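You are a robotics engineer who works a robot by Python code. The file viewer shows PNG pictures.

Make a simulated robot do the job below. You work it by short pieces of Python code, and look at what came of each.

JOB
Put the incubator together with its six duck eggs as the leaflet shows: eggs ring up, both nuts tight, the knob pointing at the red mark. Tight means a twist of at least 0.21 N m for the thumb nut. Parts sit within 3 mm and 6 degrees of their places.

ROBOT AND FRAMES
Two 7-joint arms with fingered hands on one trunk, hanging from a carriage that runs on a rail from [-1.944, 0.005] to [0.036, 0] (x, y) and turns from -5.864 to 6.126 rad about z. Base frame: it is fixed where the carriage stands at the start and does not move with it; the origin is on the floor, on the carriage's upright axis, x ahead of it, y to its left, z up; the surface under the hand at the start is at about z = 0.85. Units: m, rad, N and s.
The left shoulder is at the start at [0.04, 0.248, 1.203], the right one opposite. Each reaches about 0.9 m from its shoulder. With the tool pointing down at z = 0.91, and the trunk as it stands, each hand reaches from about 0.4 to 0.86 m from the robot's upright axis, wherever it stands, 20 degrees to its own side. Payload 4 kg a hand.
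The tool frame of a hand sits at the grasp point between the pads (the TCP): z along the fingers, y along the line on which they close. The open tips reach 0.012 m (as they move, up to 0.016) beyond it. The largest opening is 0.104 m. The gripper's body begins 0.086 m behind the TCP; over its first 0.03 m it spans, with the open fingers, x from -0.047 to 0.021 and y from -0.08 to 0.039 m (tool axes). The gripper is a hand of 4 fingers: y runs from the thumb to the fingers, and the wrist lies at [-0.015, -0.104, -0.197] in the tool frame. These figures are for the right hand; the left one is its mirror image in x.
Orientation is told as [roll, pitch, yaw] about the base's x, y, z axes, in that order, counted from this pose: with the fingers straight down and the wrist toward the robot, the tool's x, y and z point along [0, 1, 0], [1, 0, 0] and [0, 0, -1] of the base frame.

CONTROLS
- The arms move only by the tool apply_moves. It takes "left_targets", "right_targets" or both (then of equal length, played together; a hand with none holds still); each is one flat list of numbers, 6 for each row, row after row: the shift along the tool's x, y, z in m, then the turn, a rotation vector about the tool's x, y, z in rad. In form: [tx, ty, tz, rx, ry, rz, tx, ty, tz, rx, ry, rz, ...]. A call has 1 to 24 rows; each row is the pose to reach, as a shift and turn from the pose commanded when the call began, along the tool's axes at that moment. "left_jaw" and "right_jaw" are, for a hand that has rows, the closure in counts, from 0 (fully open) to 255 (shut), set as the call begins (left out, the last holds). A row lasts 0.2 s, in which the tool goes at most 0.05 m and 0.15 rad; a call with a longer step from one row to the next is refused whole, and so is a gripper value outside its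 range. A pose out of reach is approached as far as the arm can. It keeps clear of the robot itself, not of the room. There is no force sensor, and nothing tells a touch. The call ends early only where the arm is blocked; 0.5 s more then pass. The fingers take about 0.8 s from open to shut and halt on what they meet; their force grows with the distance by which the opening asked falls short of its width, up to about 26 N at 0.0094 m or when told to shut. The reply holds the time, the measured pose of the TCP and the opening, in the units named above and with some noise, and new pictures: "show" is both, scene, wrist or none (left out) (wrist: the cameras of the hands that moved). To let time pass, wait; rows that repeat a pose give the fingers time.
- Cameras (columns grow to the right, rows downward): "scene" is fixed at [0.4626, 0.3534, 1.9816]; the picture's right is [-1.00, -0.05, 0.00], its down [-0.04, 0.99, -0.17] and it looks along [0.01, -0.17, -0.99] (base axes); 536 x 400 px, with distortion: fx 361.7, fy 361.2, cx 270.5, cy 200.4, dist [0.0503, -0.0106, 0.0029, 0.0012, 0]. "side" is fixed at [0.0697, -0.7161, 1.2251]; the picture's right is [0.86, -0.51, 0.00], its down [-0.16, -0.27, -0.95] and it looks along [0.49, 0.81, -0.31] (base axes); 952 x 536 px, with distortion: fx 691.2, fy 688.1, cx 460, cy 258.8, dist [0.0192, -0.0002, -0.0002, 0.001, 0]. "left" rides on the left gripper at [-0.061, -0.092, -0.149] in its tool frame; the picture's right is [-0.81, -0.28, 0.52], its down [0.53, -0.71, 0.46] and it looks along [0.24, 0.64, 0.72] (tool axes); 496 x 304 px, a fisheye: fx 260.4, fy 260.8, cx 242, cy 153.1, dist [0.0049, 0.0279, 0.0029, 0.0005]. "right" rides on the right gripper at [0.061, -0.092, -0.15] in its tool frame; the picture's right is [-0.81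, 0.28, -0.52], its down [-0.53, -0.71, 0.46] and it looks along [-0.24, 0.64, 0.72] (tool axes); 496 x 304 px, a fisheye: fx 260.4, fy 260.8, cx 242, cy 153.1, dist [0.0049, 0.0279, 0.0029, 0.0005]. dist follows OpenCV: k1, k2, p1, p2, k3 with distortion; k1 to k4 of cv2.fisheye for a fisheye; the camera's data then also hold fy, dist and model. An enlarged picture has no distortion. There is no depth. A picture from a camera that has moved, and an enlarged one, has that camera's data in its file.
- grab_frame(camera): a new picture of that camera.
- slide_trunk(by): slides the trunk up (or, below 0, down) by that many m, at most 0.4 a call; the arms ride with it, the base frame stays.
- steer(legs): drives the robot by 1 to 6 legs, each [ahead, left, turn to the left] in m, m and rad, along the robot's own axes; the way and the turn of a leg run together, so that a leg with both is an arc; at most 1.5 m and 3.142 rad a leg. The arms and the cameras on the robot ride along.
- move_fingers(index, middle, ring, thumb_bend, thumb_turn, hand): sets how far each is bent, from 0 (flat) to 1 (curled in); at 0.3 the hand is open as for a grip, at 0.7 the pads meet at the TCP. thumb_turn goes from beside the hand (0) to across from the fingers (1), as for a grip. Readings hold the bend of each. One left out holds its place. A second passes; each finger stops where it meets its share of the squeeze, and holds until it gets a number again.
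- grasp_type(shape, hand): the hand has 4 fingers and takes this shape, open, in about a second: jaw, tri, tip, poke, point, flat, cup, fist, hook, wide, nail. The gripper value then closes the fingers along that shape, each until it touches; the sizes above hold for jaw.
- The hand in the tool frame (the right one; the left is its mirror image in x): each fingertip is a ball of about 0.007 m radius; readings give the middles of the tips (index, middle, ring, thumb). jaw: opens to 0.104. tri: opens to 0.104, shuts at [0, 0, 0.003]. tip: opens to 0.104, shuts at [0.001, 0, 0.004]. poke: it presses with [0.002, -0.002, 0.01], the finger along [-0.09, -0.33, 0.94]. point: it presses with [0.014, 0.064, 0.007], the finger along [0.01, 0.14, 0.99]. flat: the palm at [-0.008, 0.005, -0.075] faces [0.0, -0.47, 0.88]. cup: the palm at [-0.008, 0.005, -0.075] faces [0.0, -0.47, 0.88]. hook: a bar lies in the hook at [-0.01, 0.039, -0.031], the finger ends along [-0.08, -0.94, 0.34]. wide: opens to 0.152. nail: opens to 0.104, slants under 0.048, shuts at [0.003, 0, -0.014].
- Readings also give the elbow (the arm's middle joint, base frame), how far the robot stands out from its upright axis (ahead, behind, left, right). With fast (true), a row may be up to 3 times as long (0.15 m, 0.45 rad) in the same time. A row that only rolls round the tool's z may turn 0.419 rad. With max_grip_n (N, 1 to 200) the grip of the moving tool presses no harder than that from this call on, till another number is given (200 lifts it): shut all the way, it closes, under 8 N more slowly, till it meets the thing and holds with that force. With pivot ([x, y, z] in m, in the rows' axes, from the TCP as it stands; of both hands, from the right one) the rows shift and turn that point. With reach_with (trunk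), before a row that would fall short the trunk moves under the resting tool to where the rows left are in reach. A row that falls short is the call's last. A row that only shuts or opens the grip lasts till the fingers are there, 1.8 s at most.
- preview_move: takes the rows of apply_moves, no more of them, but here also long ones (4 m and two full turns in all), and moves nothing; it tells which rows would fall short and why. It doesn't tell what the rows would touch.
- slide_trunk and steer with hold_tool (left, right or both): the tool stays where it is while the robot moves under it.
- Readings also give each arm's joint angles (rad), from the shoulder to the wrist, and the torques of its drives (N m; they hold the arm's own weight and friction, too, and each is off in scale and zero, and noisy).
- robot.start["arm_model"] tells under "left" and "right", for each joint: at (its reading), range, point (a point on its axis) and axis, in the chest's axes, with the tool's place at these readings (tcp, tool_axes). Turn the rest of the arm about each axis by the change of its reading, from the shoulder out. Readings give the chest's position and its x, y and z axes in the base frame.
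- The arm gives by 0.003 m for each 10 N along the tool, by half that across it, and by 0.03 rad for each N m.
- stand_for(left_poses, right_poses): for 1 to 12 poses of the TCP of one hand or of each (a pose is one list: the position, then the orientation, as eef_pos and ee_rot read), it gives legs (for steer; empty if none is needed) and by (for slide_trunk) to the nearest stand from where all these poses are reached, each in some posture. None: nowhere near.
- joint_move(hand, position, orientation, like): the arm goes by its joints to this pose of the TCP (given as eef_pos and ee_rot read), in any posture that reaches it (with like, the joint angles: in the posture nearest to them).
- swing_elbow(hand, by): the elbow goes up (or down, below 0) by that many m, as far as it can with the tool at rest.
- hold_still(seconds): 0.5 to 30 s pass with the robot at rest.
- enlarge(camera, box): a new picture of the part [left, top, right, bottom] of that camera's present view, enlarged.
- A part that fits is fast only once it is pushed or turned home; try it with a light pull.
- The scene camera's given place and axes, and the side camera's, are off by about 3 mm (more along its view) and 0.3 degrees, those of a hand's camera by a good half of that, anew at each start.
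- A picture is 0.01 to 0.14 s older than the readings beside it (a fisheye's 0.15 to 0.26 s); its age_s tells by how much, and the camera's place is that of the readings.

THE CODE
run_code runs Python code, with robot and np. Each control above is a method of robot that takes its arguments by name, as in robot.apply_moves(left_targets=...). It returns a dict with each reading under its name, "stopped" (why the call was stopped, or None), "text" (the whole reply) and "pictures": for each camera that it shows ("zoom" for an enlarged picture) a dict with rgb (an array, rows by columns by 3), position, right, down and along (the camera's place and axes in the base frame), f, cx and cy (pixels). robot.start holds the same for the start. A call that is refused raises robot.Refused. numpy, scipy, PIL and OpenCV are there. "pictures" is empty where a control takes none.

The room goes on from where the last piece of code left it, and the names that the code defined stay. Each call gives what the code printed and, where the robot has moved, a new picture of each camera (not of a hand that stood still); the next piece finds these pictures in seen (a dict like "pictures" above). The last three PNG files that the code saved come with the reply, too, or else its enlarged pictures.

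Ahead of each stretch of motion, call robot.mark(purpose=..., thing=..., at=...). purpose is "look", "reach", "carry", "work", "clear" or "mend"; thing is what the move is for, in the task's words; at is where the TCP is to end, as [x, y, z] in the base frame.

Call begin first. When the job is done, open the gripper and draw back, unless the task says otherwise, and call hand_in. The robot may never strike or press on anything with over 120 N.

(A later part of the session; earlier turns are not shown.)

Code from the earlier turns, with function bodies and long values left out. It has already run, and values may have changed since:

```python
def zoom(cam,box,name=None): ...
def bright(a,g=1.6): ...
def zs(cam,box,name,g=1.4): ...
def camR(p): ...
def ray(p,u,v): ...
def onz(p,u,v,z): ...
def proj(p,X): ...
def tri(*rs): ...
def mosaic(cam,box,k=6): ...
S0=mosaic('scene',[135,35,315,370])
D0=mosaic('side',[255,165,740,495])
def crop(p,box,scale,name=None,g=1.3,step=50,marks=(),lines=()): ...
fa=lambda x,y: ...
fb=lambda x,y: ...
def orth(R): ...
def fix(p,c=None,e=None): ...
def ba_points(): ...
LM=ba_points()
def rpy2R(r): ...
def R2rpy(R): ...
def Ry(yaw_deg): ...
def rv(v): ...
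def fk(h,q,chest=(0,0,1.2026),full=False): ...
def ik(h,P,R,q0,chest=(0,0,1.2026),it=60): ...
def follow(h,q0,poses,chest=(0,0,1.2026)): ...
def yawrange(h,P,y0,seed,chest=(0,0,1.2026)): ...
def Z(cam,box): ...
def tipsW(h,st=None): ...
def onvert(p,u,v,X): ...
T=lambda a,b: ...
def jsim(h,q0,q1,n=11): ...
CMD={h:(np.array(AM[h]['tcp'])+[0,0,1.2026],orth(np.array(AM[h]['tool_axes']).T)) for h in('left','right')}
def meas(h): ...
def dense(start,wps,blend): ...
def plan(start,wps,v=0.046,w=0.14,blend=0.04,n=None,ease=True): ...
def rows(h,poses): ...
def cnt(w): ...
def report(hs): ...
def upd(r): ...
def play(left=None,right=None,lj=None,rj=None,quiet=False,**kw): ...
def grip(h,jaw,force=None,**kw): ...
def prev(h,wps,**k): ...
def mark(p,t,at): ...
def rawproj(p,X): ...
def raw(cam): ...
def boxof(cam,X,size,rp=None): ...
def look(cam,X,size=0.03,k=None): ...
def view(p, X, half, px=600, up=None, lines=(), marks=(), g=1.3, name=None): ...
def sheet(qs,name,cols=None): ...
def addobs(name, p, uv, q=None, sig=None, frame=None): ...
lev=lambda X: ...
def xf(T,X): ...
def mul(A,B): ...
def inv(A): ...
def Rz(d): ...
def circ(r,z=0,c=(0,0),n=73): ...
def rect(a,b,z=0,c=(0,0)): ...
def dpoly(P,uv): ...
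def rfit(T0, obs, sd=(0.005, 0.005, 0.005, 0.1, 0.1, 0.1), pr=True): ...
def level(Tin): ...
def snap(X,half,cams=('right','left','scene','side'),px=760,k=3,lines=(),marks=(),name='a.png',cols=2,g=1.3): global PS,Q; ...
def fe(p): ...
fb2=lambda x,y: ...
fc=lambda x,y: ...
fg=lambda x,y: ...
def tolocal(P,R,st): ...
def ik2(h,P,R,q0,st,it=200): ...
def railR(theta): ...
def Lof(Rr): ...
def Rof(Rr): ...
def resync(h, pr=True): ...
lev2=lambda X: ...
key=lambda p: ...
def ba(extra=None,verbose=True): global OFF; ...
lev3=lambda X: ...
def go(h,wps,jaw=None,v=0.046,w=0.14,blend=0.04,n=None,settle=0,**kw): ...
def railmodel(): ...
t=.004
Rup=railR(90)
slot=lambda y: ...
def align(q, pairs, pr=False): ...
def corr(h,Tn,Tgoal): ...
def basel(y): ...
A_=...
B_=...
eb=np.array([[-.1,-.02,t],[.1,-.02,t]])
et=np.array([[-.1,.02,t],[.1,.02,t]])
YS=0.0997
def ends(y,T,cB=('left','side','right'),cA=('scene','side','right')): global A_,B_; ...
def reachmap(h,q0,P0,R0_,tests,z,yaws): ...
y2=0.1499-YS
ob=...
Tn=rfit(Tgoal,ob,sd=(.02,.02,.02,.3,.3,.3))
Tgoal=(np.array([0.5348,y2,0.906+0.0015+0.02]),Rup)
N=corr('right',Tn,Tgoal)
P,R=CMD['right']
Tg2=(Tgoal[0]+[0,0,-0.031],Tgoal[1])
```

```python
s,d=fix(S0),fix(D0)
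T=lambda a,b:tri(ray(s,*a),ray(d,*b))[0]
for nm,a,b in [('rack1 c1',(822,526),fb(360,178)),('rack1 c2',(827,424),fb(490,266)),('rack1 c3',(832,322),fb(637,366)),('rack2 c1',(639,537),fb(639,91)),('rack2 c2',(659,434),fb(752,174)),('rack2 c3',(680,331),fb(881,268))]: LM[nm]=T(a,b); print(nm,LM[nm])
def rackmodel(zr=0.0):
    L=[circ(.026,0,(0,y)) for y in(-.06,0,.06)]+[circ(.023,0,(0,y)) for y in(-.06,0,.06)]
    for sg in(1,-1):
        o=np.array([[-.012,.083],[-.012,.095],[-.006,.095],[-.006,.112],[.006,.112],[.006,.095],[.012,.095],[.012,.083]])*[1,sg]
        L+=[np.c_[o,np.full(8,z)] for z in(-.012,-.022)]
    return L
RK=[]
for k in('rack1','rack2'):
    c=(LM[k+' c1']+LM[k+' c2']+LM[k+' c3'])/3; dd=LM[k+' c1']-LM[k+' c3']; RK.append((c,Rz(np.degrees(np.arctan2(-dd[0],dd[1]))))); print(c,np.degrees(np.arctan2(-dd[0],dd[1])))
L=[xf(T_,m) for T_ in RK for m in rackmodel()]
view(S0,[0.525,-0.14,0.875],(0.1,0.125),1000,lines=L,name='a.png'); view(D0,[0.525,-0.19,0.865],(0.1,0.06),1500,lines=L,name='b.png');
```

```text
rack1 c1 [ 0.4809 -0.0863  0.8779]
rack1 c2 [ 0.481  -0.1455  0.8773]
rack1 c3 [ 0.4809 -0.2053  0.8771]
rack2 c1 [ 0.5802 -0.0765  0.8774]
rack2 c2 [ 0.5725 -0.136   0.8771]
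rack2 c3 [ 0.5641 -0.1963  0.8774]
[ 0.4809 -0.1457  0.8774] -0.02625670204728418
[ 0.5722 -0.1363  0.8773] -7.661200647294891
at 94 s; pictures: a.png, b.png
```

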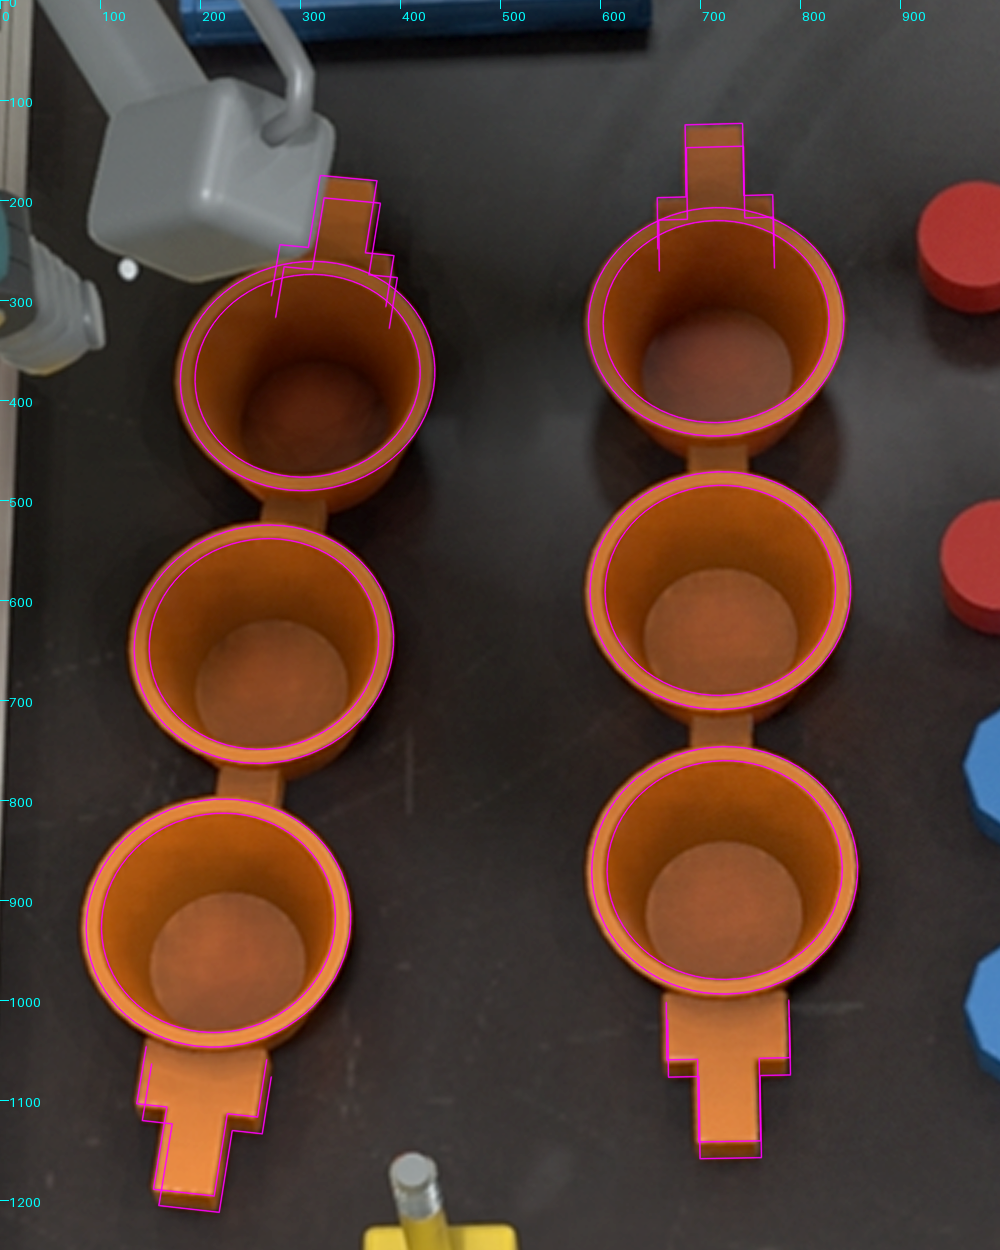

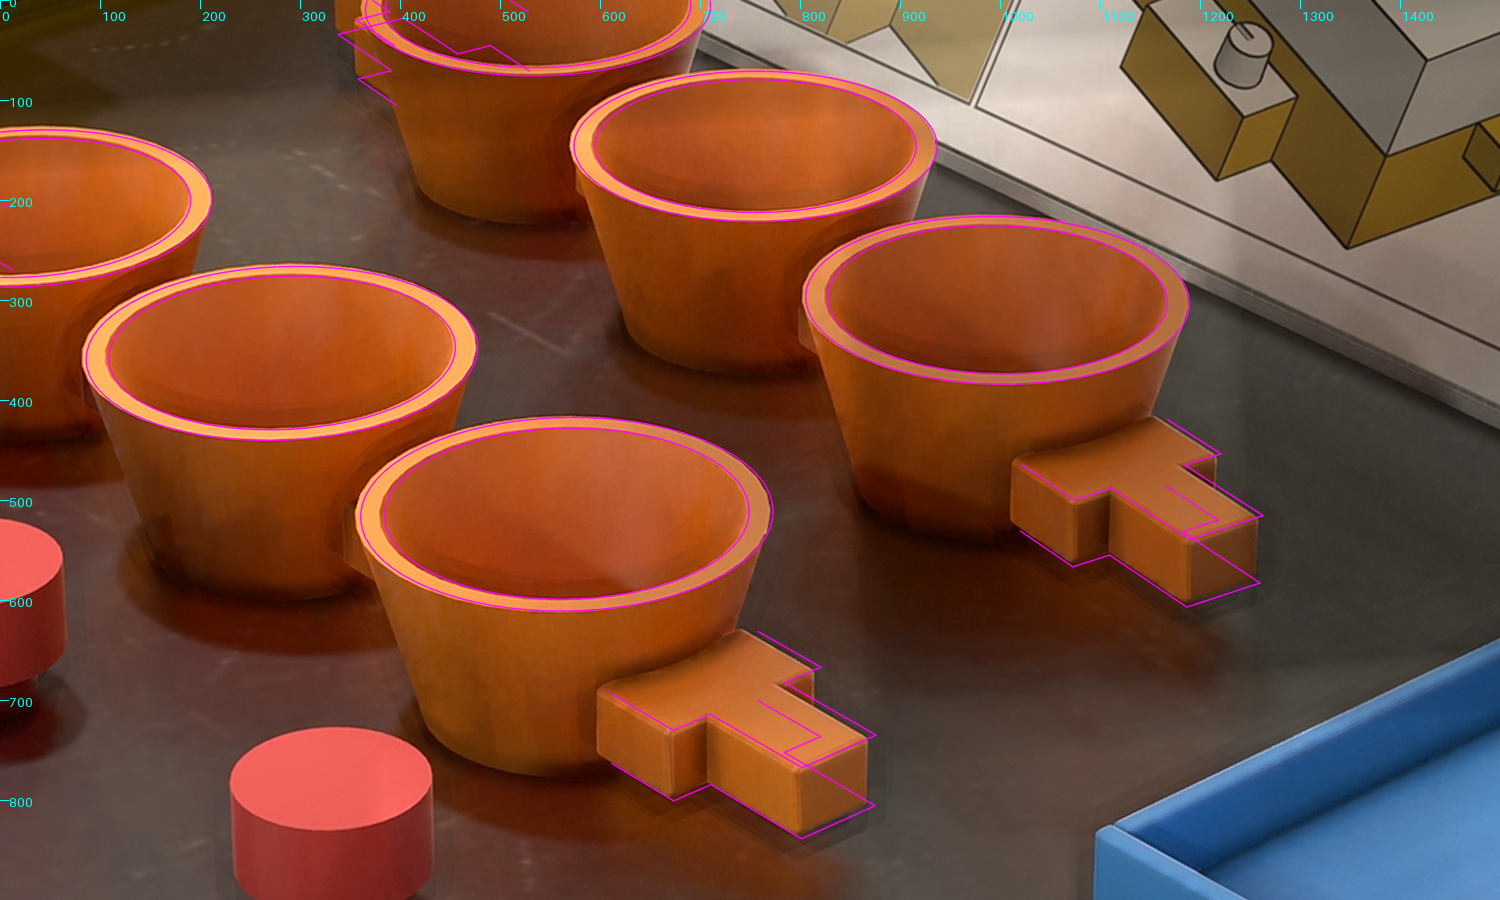

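```python
P,R=CMD['right']
mark('clear','rail',(P[0],P[1],0.95))
play(right=[(P+[0,0.001,0.001],R),(P+[0,0.002,0.003],R),(P+[0,0.002,0.010],R),(P+[0,0.002,0.025],R),(P+[0,0.002,0.04],R)],rj=cnt(0.024),quiet=True)
Tk=RK[1]; yk=90-7.66; g=xf(Tk,[0,0.0015,-0.0045])
mark('reach','egg rack',g)
go('right',[((0.59,0.03,1.0),Ry(90)),((g[0],g[1]+0.01,0.97),Ry(yk)),(g+[0,0,0.022],Ry(yk))],jaw=cnt(0.094),blend=0.035,settle=2)
Ts2=(np.array([0.5349,y2,0.878]),Rup)
qa=snap(np.array([0.535,y2,0.89]),0.1,cams=('left','scene'),k=4,px=760,lines=[xf(Ts2,m) for m in railmodel()],name='a.png')
qb=snap(g,0.09,cams=('right','side'),k=3,px=760,marks=tipsW('right')[[0,1,3]],lines=[xf(Tk,m) for m in rackmodel()[:6]],name='b.png')
```

```text
MSG ["right joints allow a turn about the tool's z of: [3.491, -2.269]"]
MSG ["right joints allow a turn about the tool's z of: [3.142, -2.618]"]
right t 97.4 P [ 0.5704 -0.1368  0.8913] rpy [-0.1  0.1 82.4] err mm [-2.  -2.  -3.5] deg [-0.12 -0.04  0.05] w 0.0945 q [1.091, 1.243, -1.319, 1.866, 1.785, -0.899, -0.737]
   tips [[0.0089, 0.0545, 0.0044], [-0.0076, 0.0537, 0.0032], [-0.0248, -0.0073, -0.0552], [-0.0004, -0.0546, 0.0025]] bend [0.34, 0.34, 0.95, 0.33, 0.98] tq [13.72, 4.4, 4.31, 2.24, 0.51, 0.63, 0.42]
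at 97 s; pictures: scene, right, side, a.png, b.png
```

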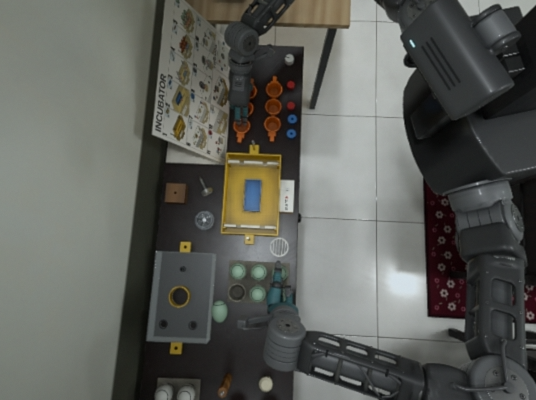

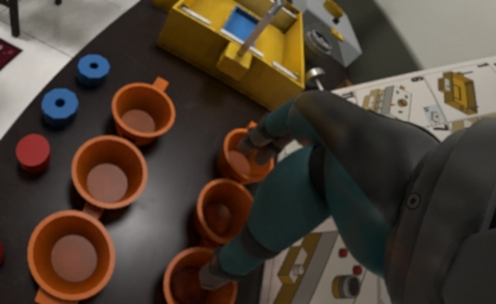

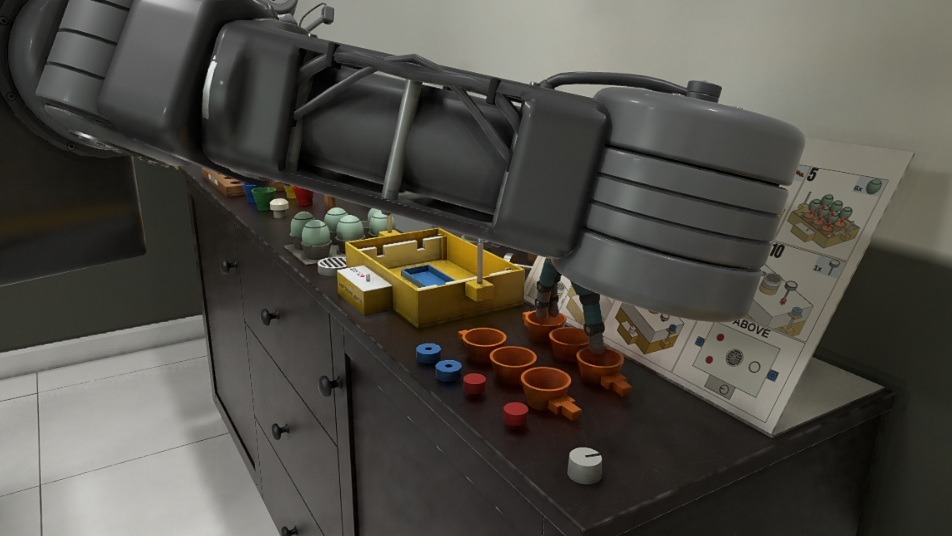

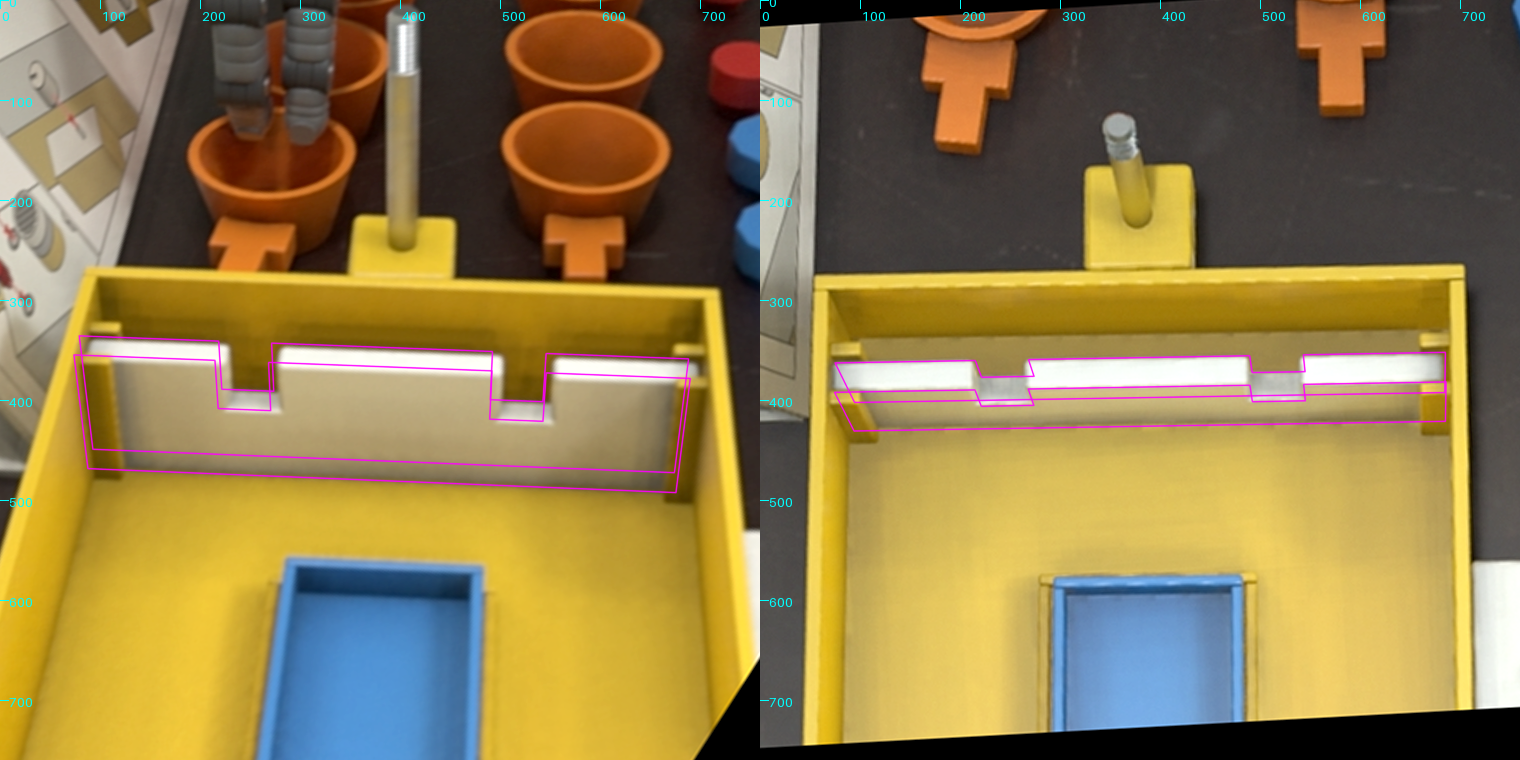

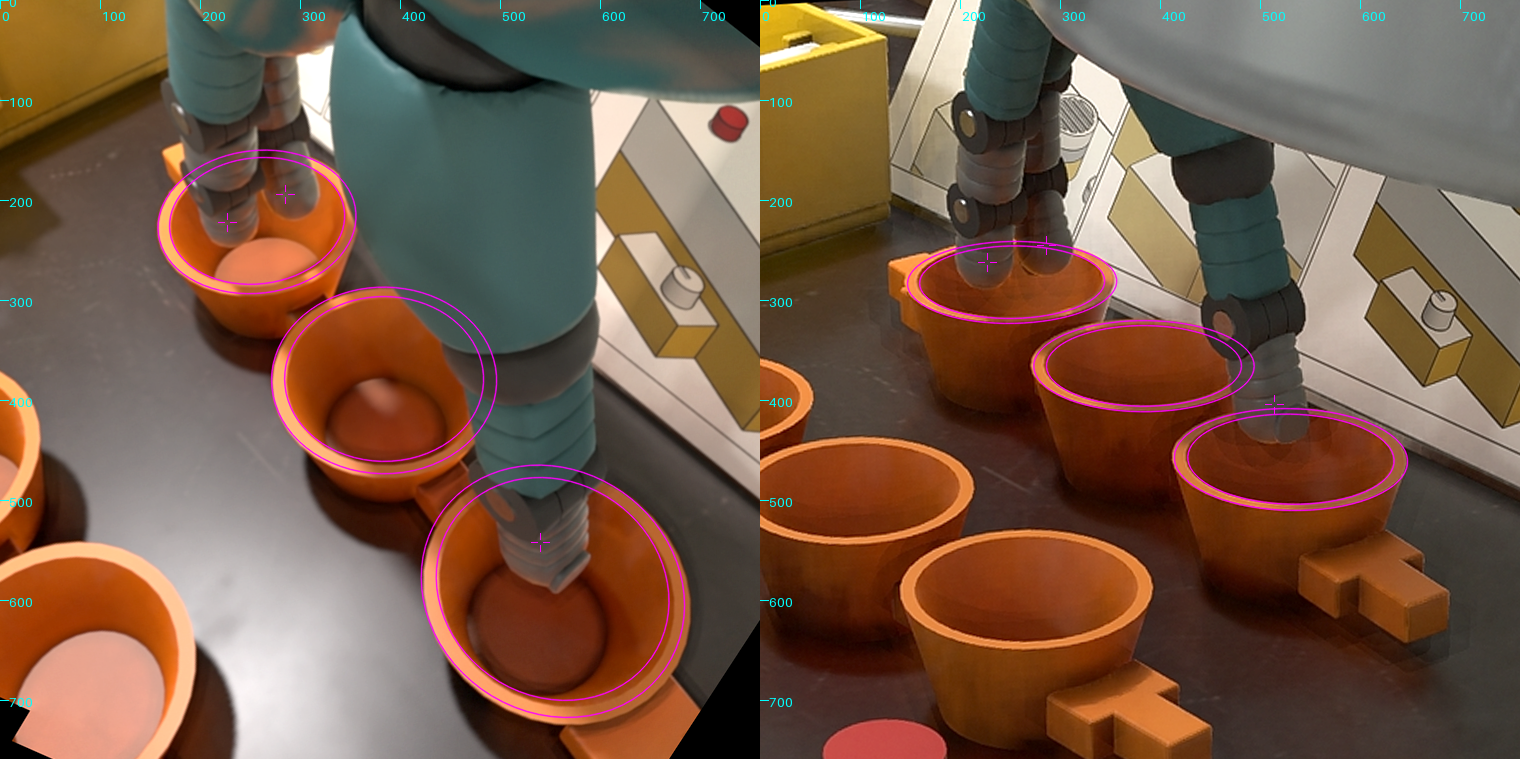

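```python
def err(h): return meas(h)[0]-CMD[h][0]
PN=look('scene',[[0.5,0.05,0.89],[0.57,0.25,0.89]],0.03,6)
e=err('right')
go('right',[(g-0.5*e,Ry(yk))],v=0.012)
grip('right',255,10)
mark('carry','egg rack',(0.571,0.1515,0.899))
P,R=CMD['right']
go('right',[(P+[0,0,0.02],R)],v=0.01,settle=1)
Tin=mul(inv((g,Ry(yk))),Tk); Tn=mul(meas('right'),Tin)
snap(Tn[0],0.115,cams=('right','side'),k=3,px=760,lines=[xf(Tn,m) for m in rackmodel()],name='b.png')
Ts1=(np.array([0.5349,0.1499+YS,0.878]),Rup)
sheet([view(PN,[0.535,y,0.89],(0.06,0.018),1400,lines=[xf(T_,m) for m in railmodel()]) for y,T_ in((y2,Ts2),(0.1499+YS,Ts1))],'a.png',1)
```

```text
MSG ["right joints allow a turn about the tool's z of: [3.142, -2.618]"]
right t 98.3 P [ 0.5728 -0.1345  0.8731] rpy [-0.1  0.2 82.4] err mm [-0.7 -0.7 -1.4] deg [-0.18 -0.03  0.05] w 0.0945 q [1.103, 1.222, -1.374, 1.834, 1.789, -0.862, -0.763]
   tips [[0.0089, 0.0545, 0.0044], [-0.0076, 0.0537, 0.0032], [-0.0248, -0.0073, -0.0552], [-0.0004, -0.0546, 0.0025]] bend [0.34, 0.34, 0.95, 0.33, 0.98] tq [12.77, 3.6, 4.68, 2.08, 0.64, 0.79, 0.31]
MSG ["right joints allow a turn about the tool's z of: [3.142, -2.618]"]
right t 99.4 P [ 0.5727 -0.1344  0.8736] rpy [-0.1  0.1 82.3] err mm [-0.8 -0.6 -0.9] deg [-0.12 -0.04 -0.06] w 0.08 q [1.103, 1.222, -1.372, 1.834, 1.787, -0.862, -0.761]
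   tips [[0.0085, 0.0442, 0.0038], [-0.0084, 0.0453, 0.0047], [-0.025, -0.0071, -0.0558], [-0.0001, -0.0486, 0.0033]] bend [0.41, 0.41, 0.96, 0.38, 0.99] tq [13.54, 4.91, 4.56, 2.16, 0.49, 0.58, 0.41]
MSG ["right joints allow a turn about the tool's z of: [3.142, -2.618]"]
right t 100.5 P [ 0.572  -0.1335  0.8925] rpy [-0.1  0.1 82.4] err mm [-1.5  0.3 -2. ] deg [-0.13 -0.1   0.05] w 0.0777 q [1.126, 1.236, -1.351, 1.861, 1.791, -0.895, -0.733]
   tips [[0.0094, 0.0443, 0.0033], [-0.0092, 0.0437, 0.0041], [-0.0245, -0.0062, -0.0635], [0.0001, -0.0468, 0.0027]] bend [0.41, 0.41, 1.0, 0.4, 0.99] tq [13.87, 4.07, 4.67, 1.78, 0.71, 0.69, 0.34]
at 101 s; pictures: scene, right, side, b.png, a.png
```

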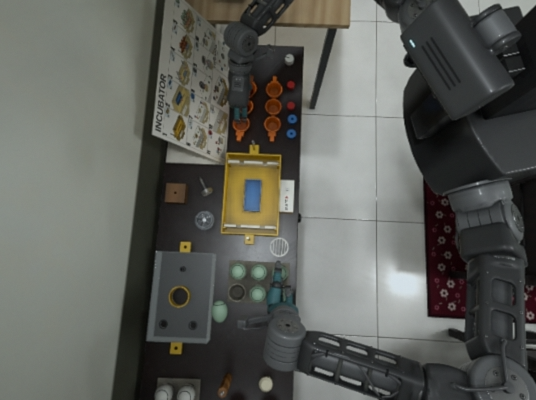

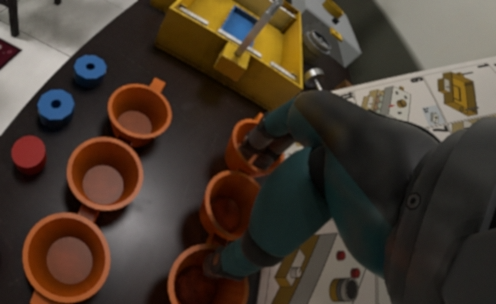

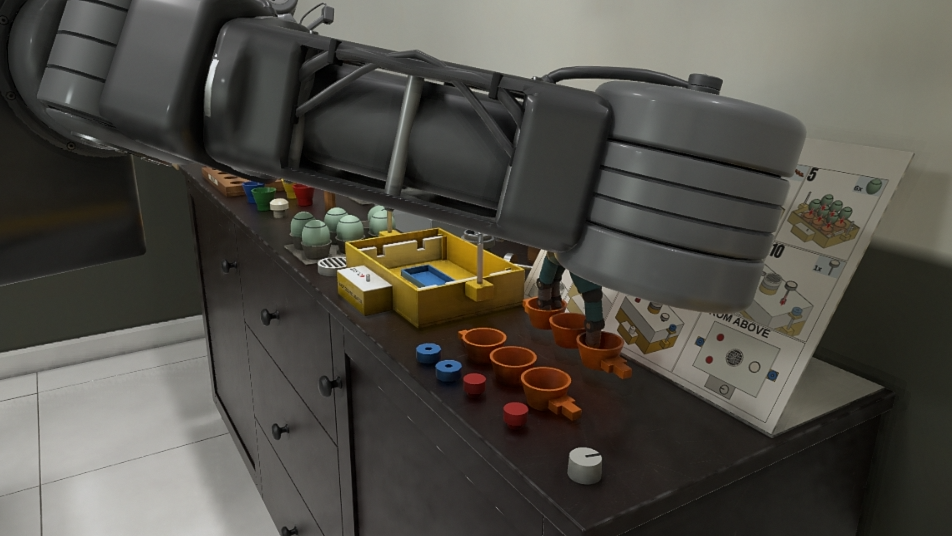

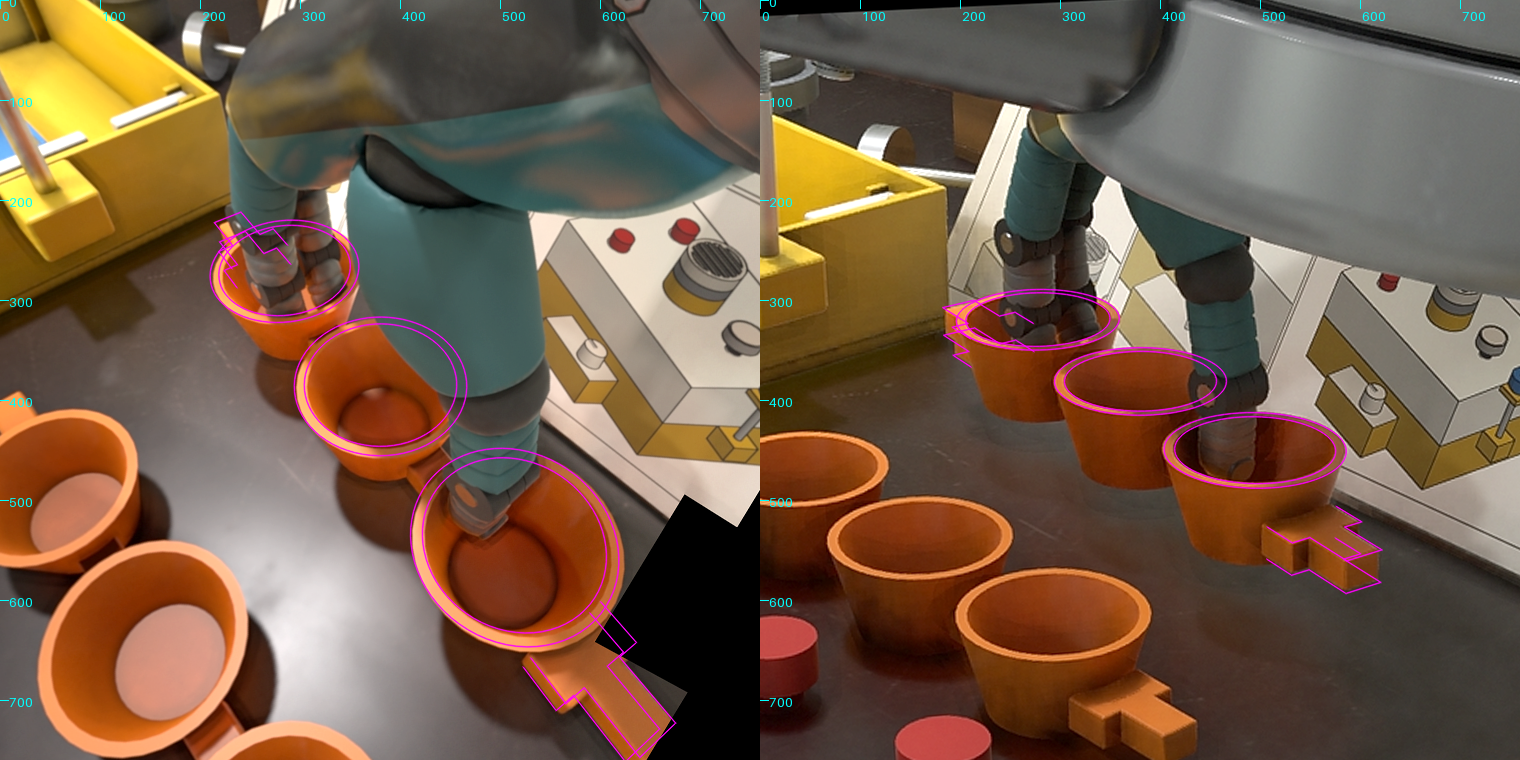

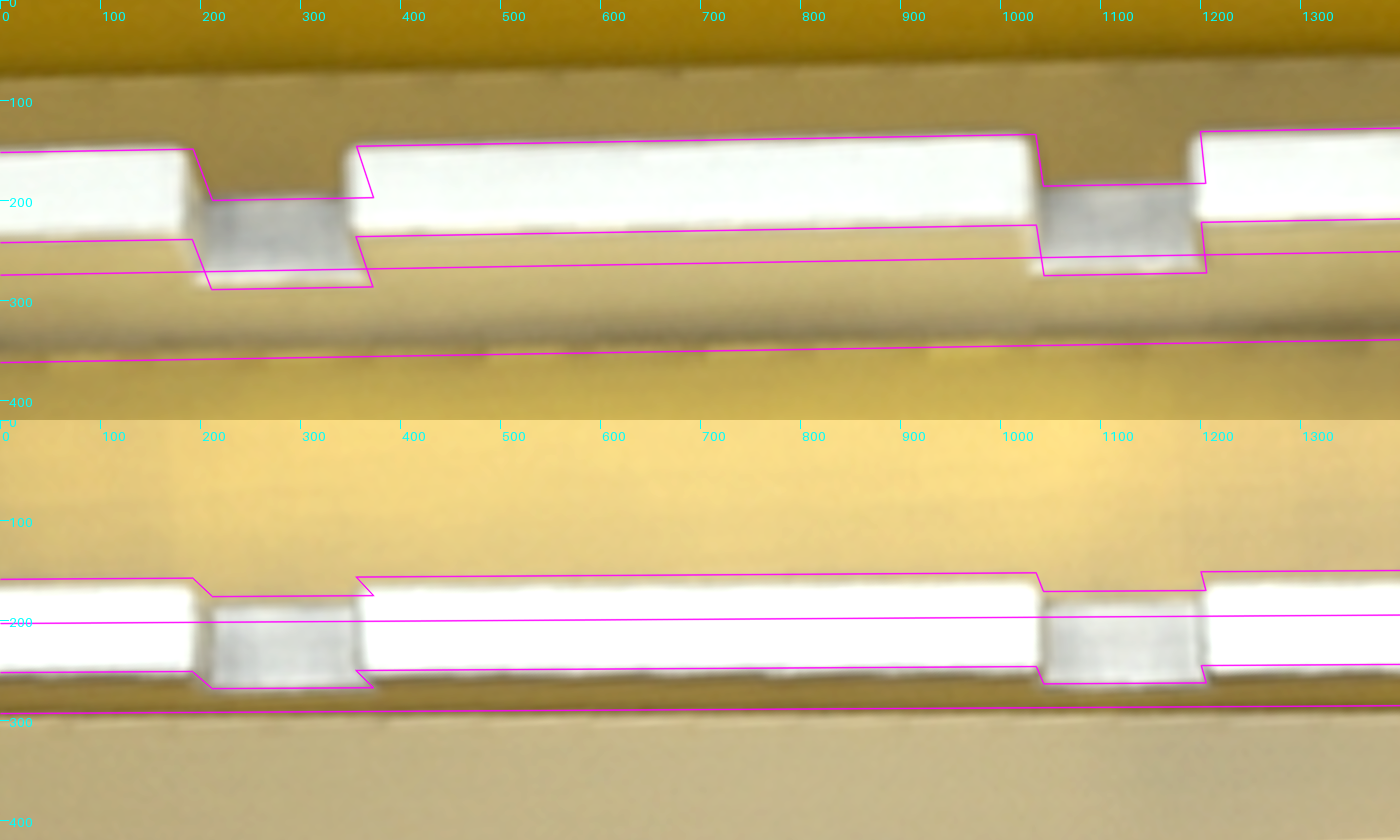

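```python
Tgoal=(np.array([0.5711,0.15005,0.9035+0.0165+0.003]),Rz(0.23))
H=mul(Tgoal,inv(Tin)); P,R=CMD['right']
go('right',[(P+[0,0.0,0.10],R),((H[0][0],0.0,1.02),H[1]),((H[0][0],H[0][1]-0.01,1.01),H[1]),(H[0]+[0,0,0.03],H[1]),H],v=0.044,blend=0.03,settle=2)
def rackends(T_,x,name='a.png'):
    global A_,B_
    L=[xf(T_,m) for m in rackmodel()[6:]]
    A_=snap(np.array([x,0.050,0.90]),0.026,cams=('scene','side','right'),k=6,px=520,lines=L,cols=3)
    B_=snap(np.array([x,0.250,0.90]),0.026,cams=('scene','side','left'),k=6,px=520,lines=L,cols=3)
    sheet(list(A_.values())+list(B_.values()),name,3)
rackends(Tgoal,0.571)
```

```text
MSG ["right joints allow a turn about the tool's z of: [3.491, -1.571]"]
right t 103.8 P [0.5717 0.1525 0.9201] rpy [ 0.   0.1 90.4] err mm [0.6 1.  1.6] deg [-0.11 -0.    0.12] w 0.0001 q [1.285, 0.476, -1.415, 1.484, 1.56, -0.967, -0.41]
   tips [[0.0093, 0.0031, 0.0043], [-0.0086, 0.0034, 0.0035], [-0.0249, -0.0077, -0.0563], [-0.0003, -0.0056, 0.003]] bend [0.7, 0.71, 0.95, 0.7, 1.0] tq [20.28, 0.72, 4.75, 2.71, 0.5, 0.84, 0.4]
at 104 s; pictures: scene, right, side, a.png
```

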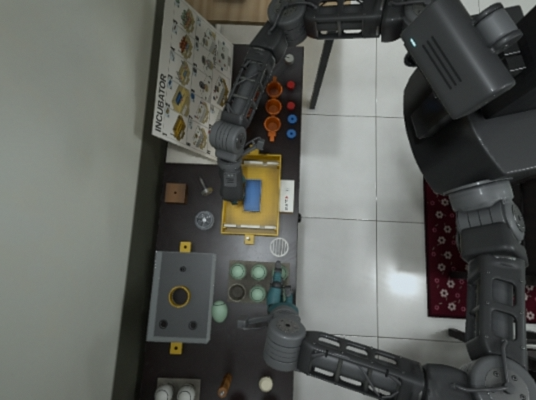

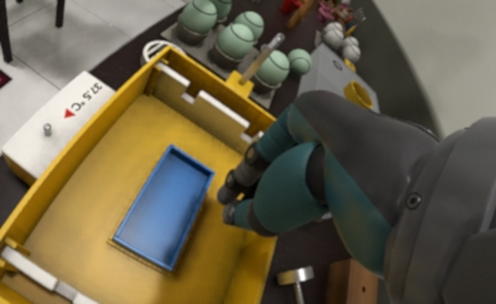

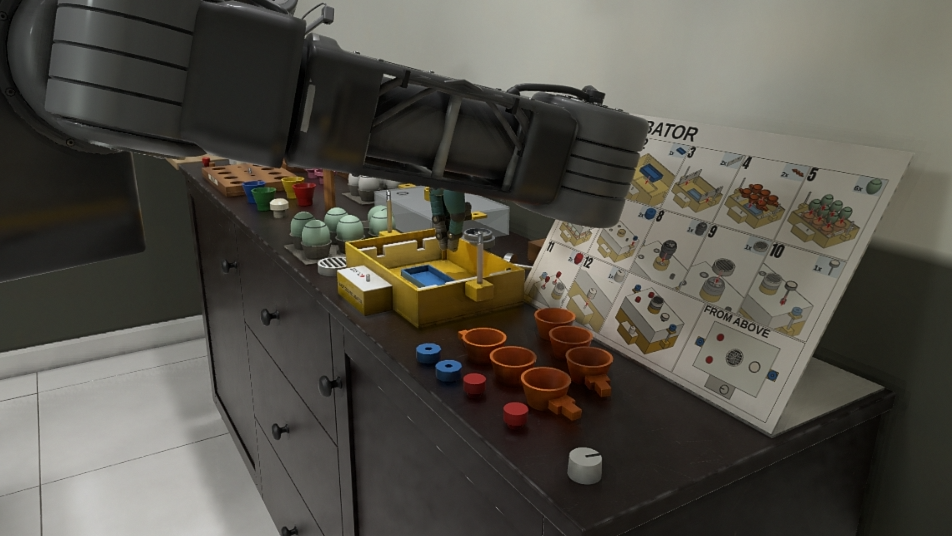

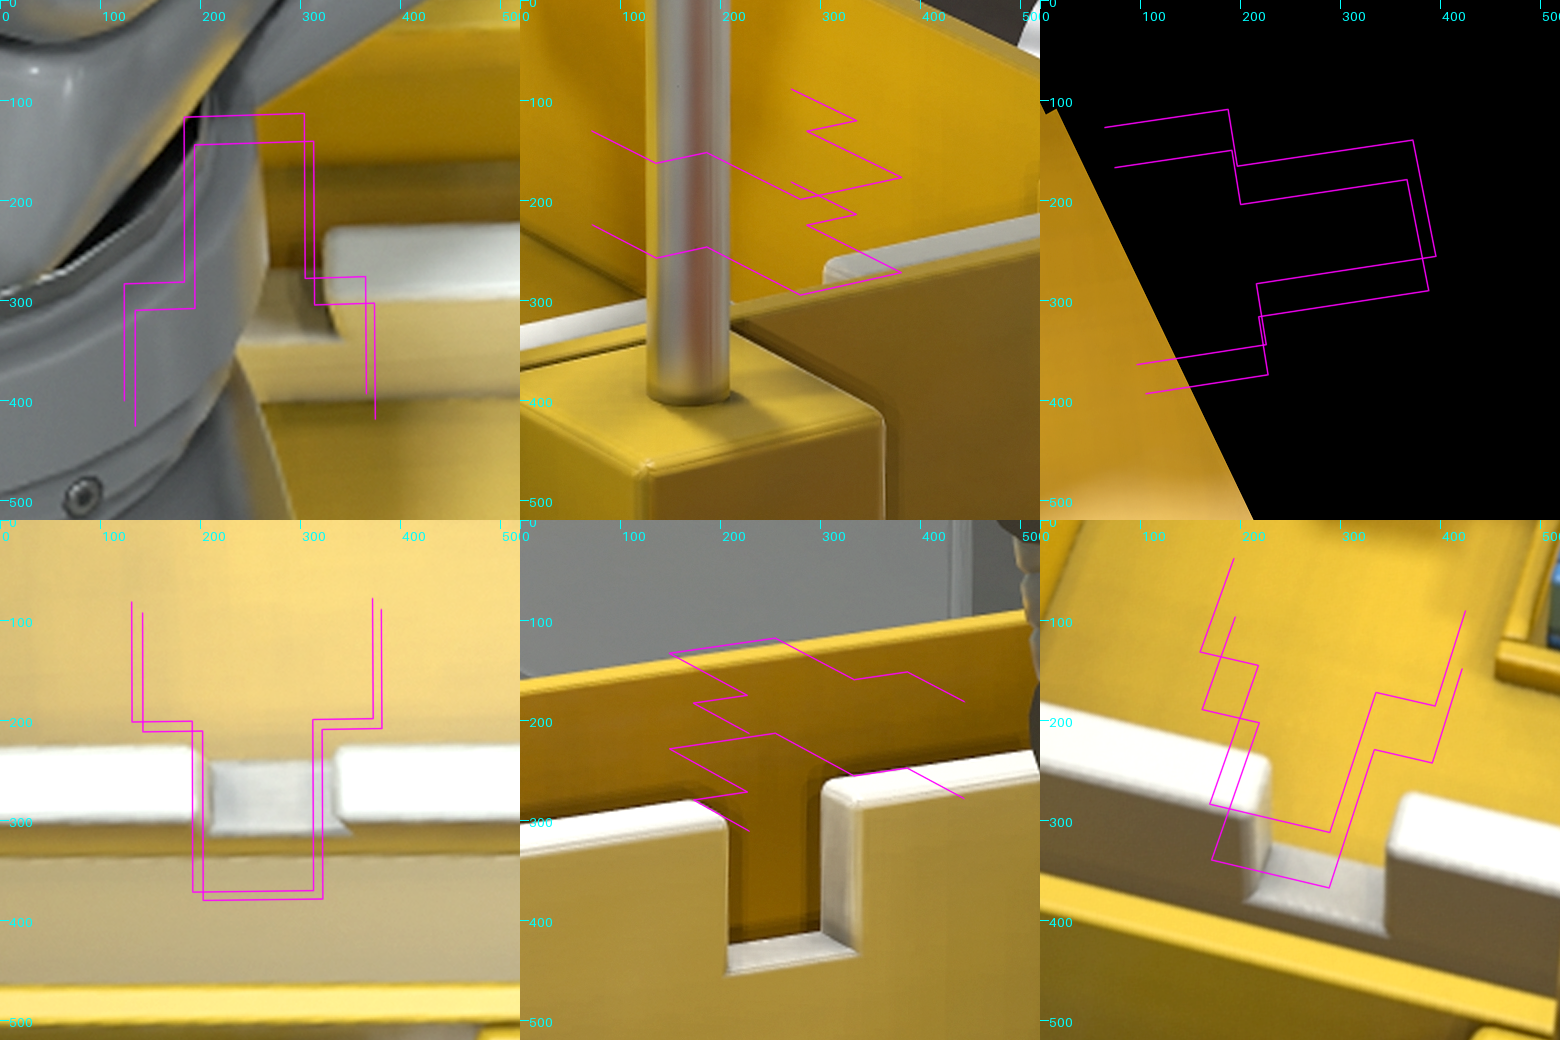

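```python
p=look('side',[0.55,-0.14,0.865],0.1,5); q=view(p,[0.55,-0.14,0.865],(0.11,0.06),1500,name='a.png',lines=[xf(RK[0],m) for m in rackmodel()[:3]])
p2=look('left',[0.55,-0.14,0.865],0.1,5); q2=view(p2,[0.53,-0.12,0.865],(0.13,0.08),1000,name='b.png')
```

```text
at 104 s; pictures: a.png, b.png
```

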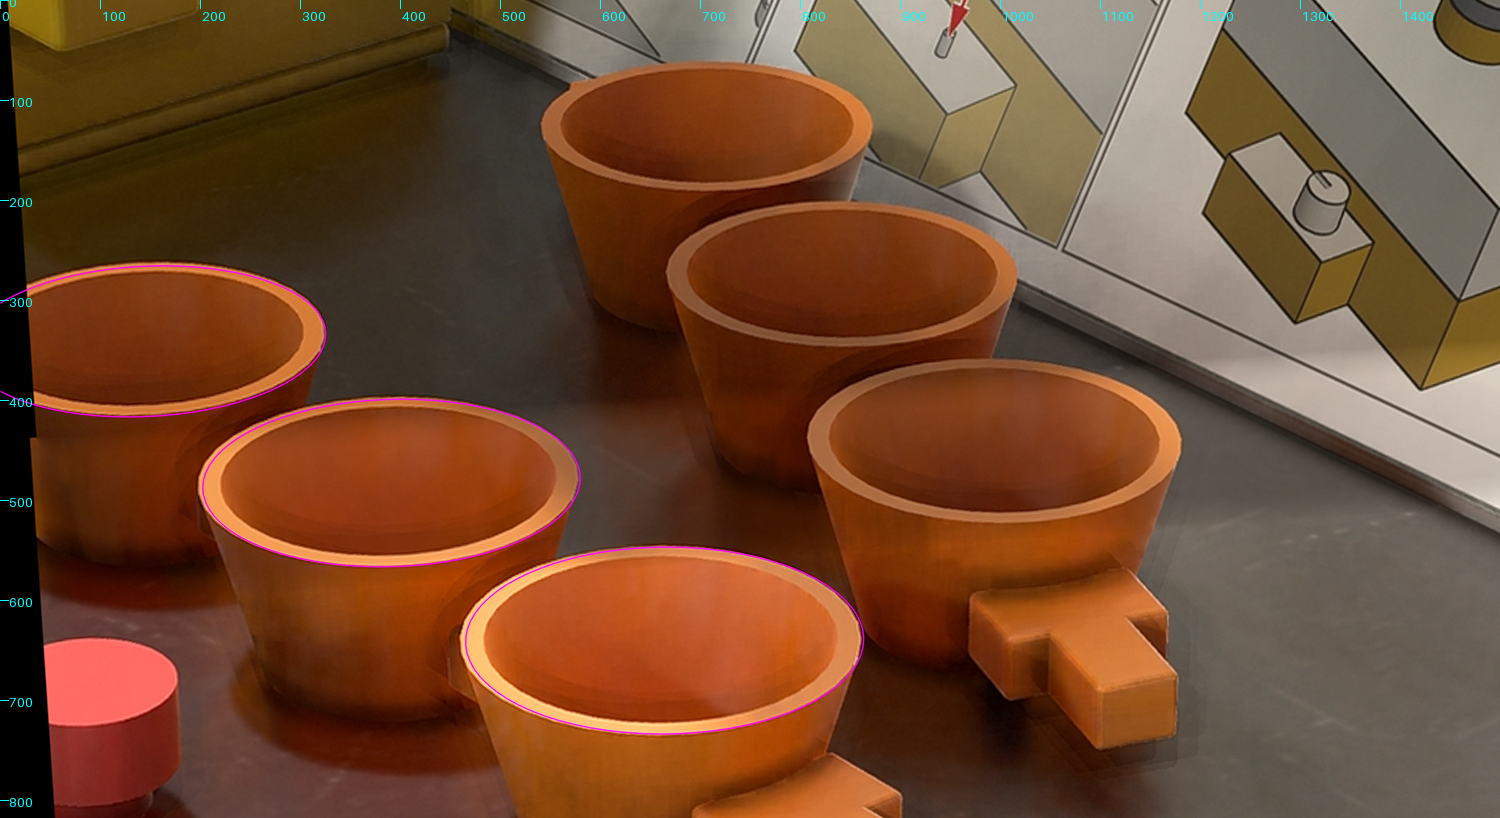

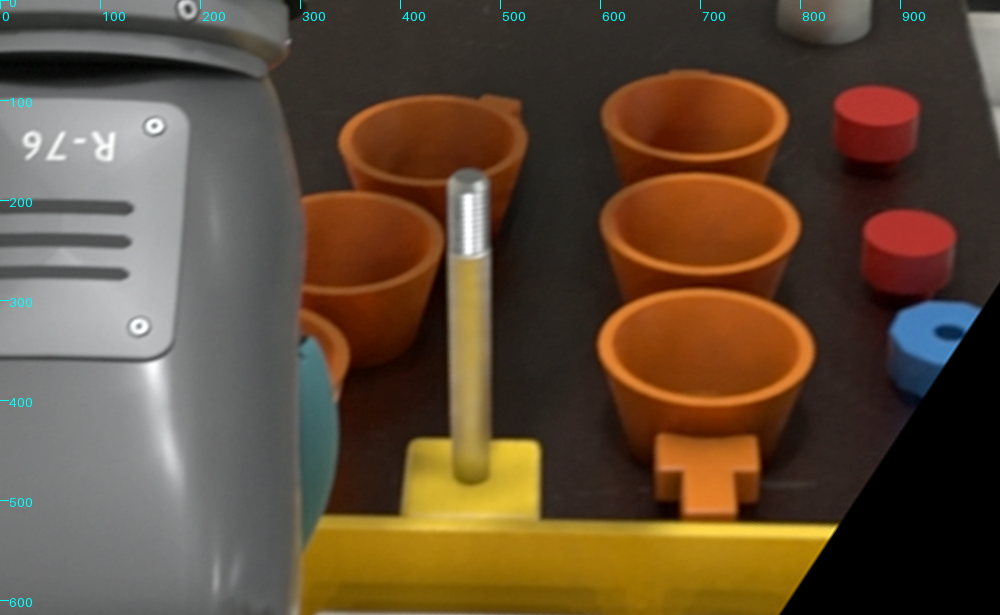

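```python
cs=[circ(.0263,0,(0,y)) for y in(.06,0,-.06)]
ob=[(q,uv,c) for c,uvs in zip(cs,[[(541,127),(872,127),(707,62),(707,190)],[(667,272),(1017,272),(842,201),(842,346)],[(807,441),(1181,441),(994,359),(994,522)]]) for uv in uvs]
Tk=rfit((np.array([0.565,-0.13,0.8773]),Rz(-18)),ob,sd=(.02,.02,.0001,.0002,.0002,.3))
def wallgrip(az=50,d=0.007,lean=16):
    A=Rz(az); sl,cl=np.sin(np.radians(lean)),np.cos(np.radians(lean))
    z=A@[sl,0,-cl]; y=A@[cl,0,sl]; x=np.cross(y,z)
    W=A@[-0.0245,0,0]+d*z
    return (W+0.0015*y-0.0035*z,np.stack([x,y,z],1))
G=wallgrip(); H=mul(Tk,G); print(H[0],np.degrees(R2rpy(H[1])))
P,R=CMD['right']
pre=(H[0]-0.022*H[1][:,2],H[1])
wp=[(P+[0,0,0.085],R),((0.565,0.0,1.02),Ry(65)),(H[0]-0.09*H[1][:,2],H[1]),pre]
Hg=mul(Tgoal,G)
print(robot.preview_move(right_targets=rows('right',wp+[H,((0.55,0,1.02),H[1]),Hg]))['text'])
mark('mend','egg rack',H[0])
go('right',wp,jaw=cnt(0.017),blend=0.035,settle=2)
snap(Tk[0],0.06,cams=('right','side'),k=4,px=760,marks=tipsW('right')[[0,1,3]],lines=[xf(Tk,m) for m in rackmodel()[:6]]);
```

```text
fit [ 0.5744 -0.132   0.8773] rot [  0.    0.  -19.7] res mm [-0.1 -0.2  0.  -0.2 -0.2 -0.1  0.  -0.  -0.1 -0.1 -0.2  0.1]
[ 0.5553 -0.1432  0.8743] [  0.0002 -16.0002  30.2877]
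every row is in reach
right fingertips at the last pose, as now bent (base frame): [[0.553, 0.142, 0.917], [0.566, 0.13, 0.917], [0.562, 0.1, 0.972], [0.554, 0.129, 0.916]]
MSG ["right joints allow a turn about the tool's z of: [2.094, -0.349]"]
right t 106.9 P [ 0.5485 -0.1452  0.8924] rpy [  0.3 -15.9  30.1] err mm [-1.6  1.  -3.1] deg [ 0.17  0.25 -0.07] w 0.0172 q [0.995, 1.475, -1.485, 2.318, 0.293, -0.642, 1.199]
   tips [[0.0092, 0.016, 0.0038], [-0.0087, 0.0162, 0.0045], [-0.0249, -0.0077, -0.0563], [-0.0002, -0.0162, 0.0029]] bend [0.63, 0.63, 0.95, 0.63, 1.0] tq [9.1, 5.57, 3.72, 4.02, -0.08, 0.52, 0.3]
at 107 s; pictures: scene, right, side, a.png
```

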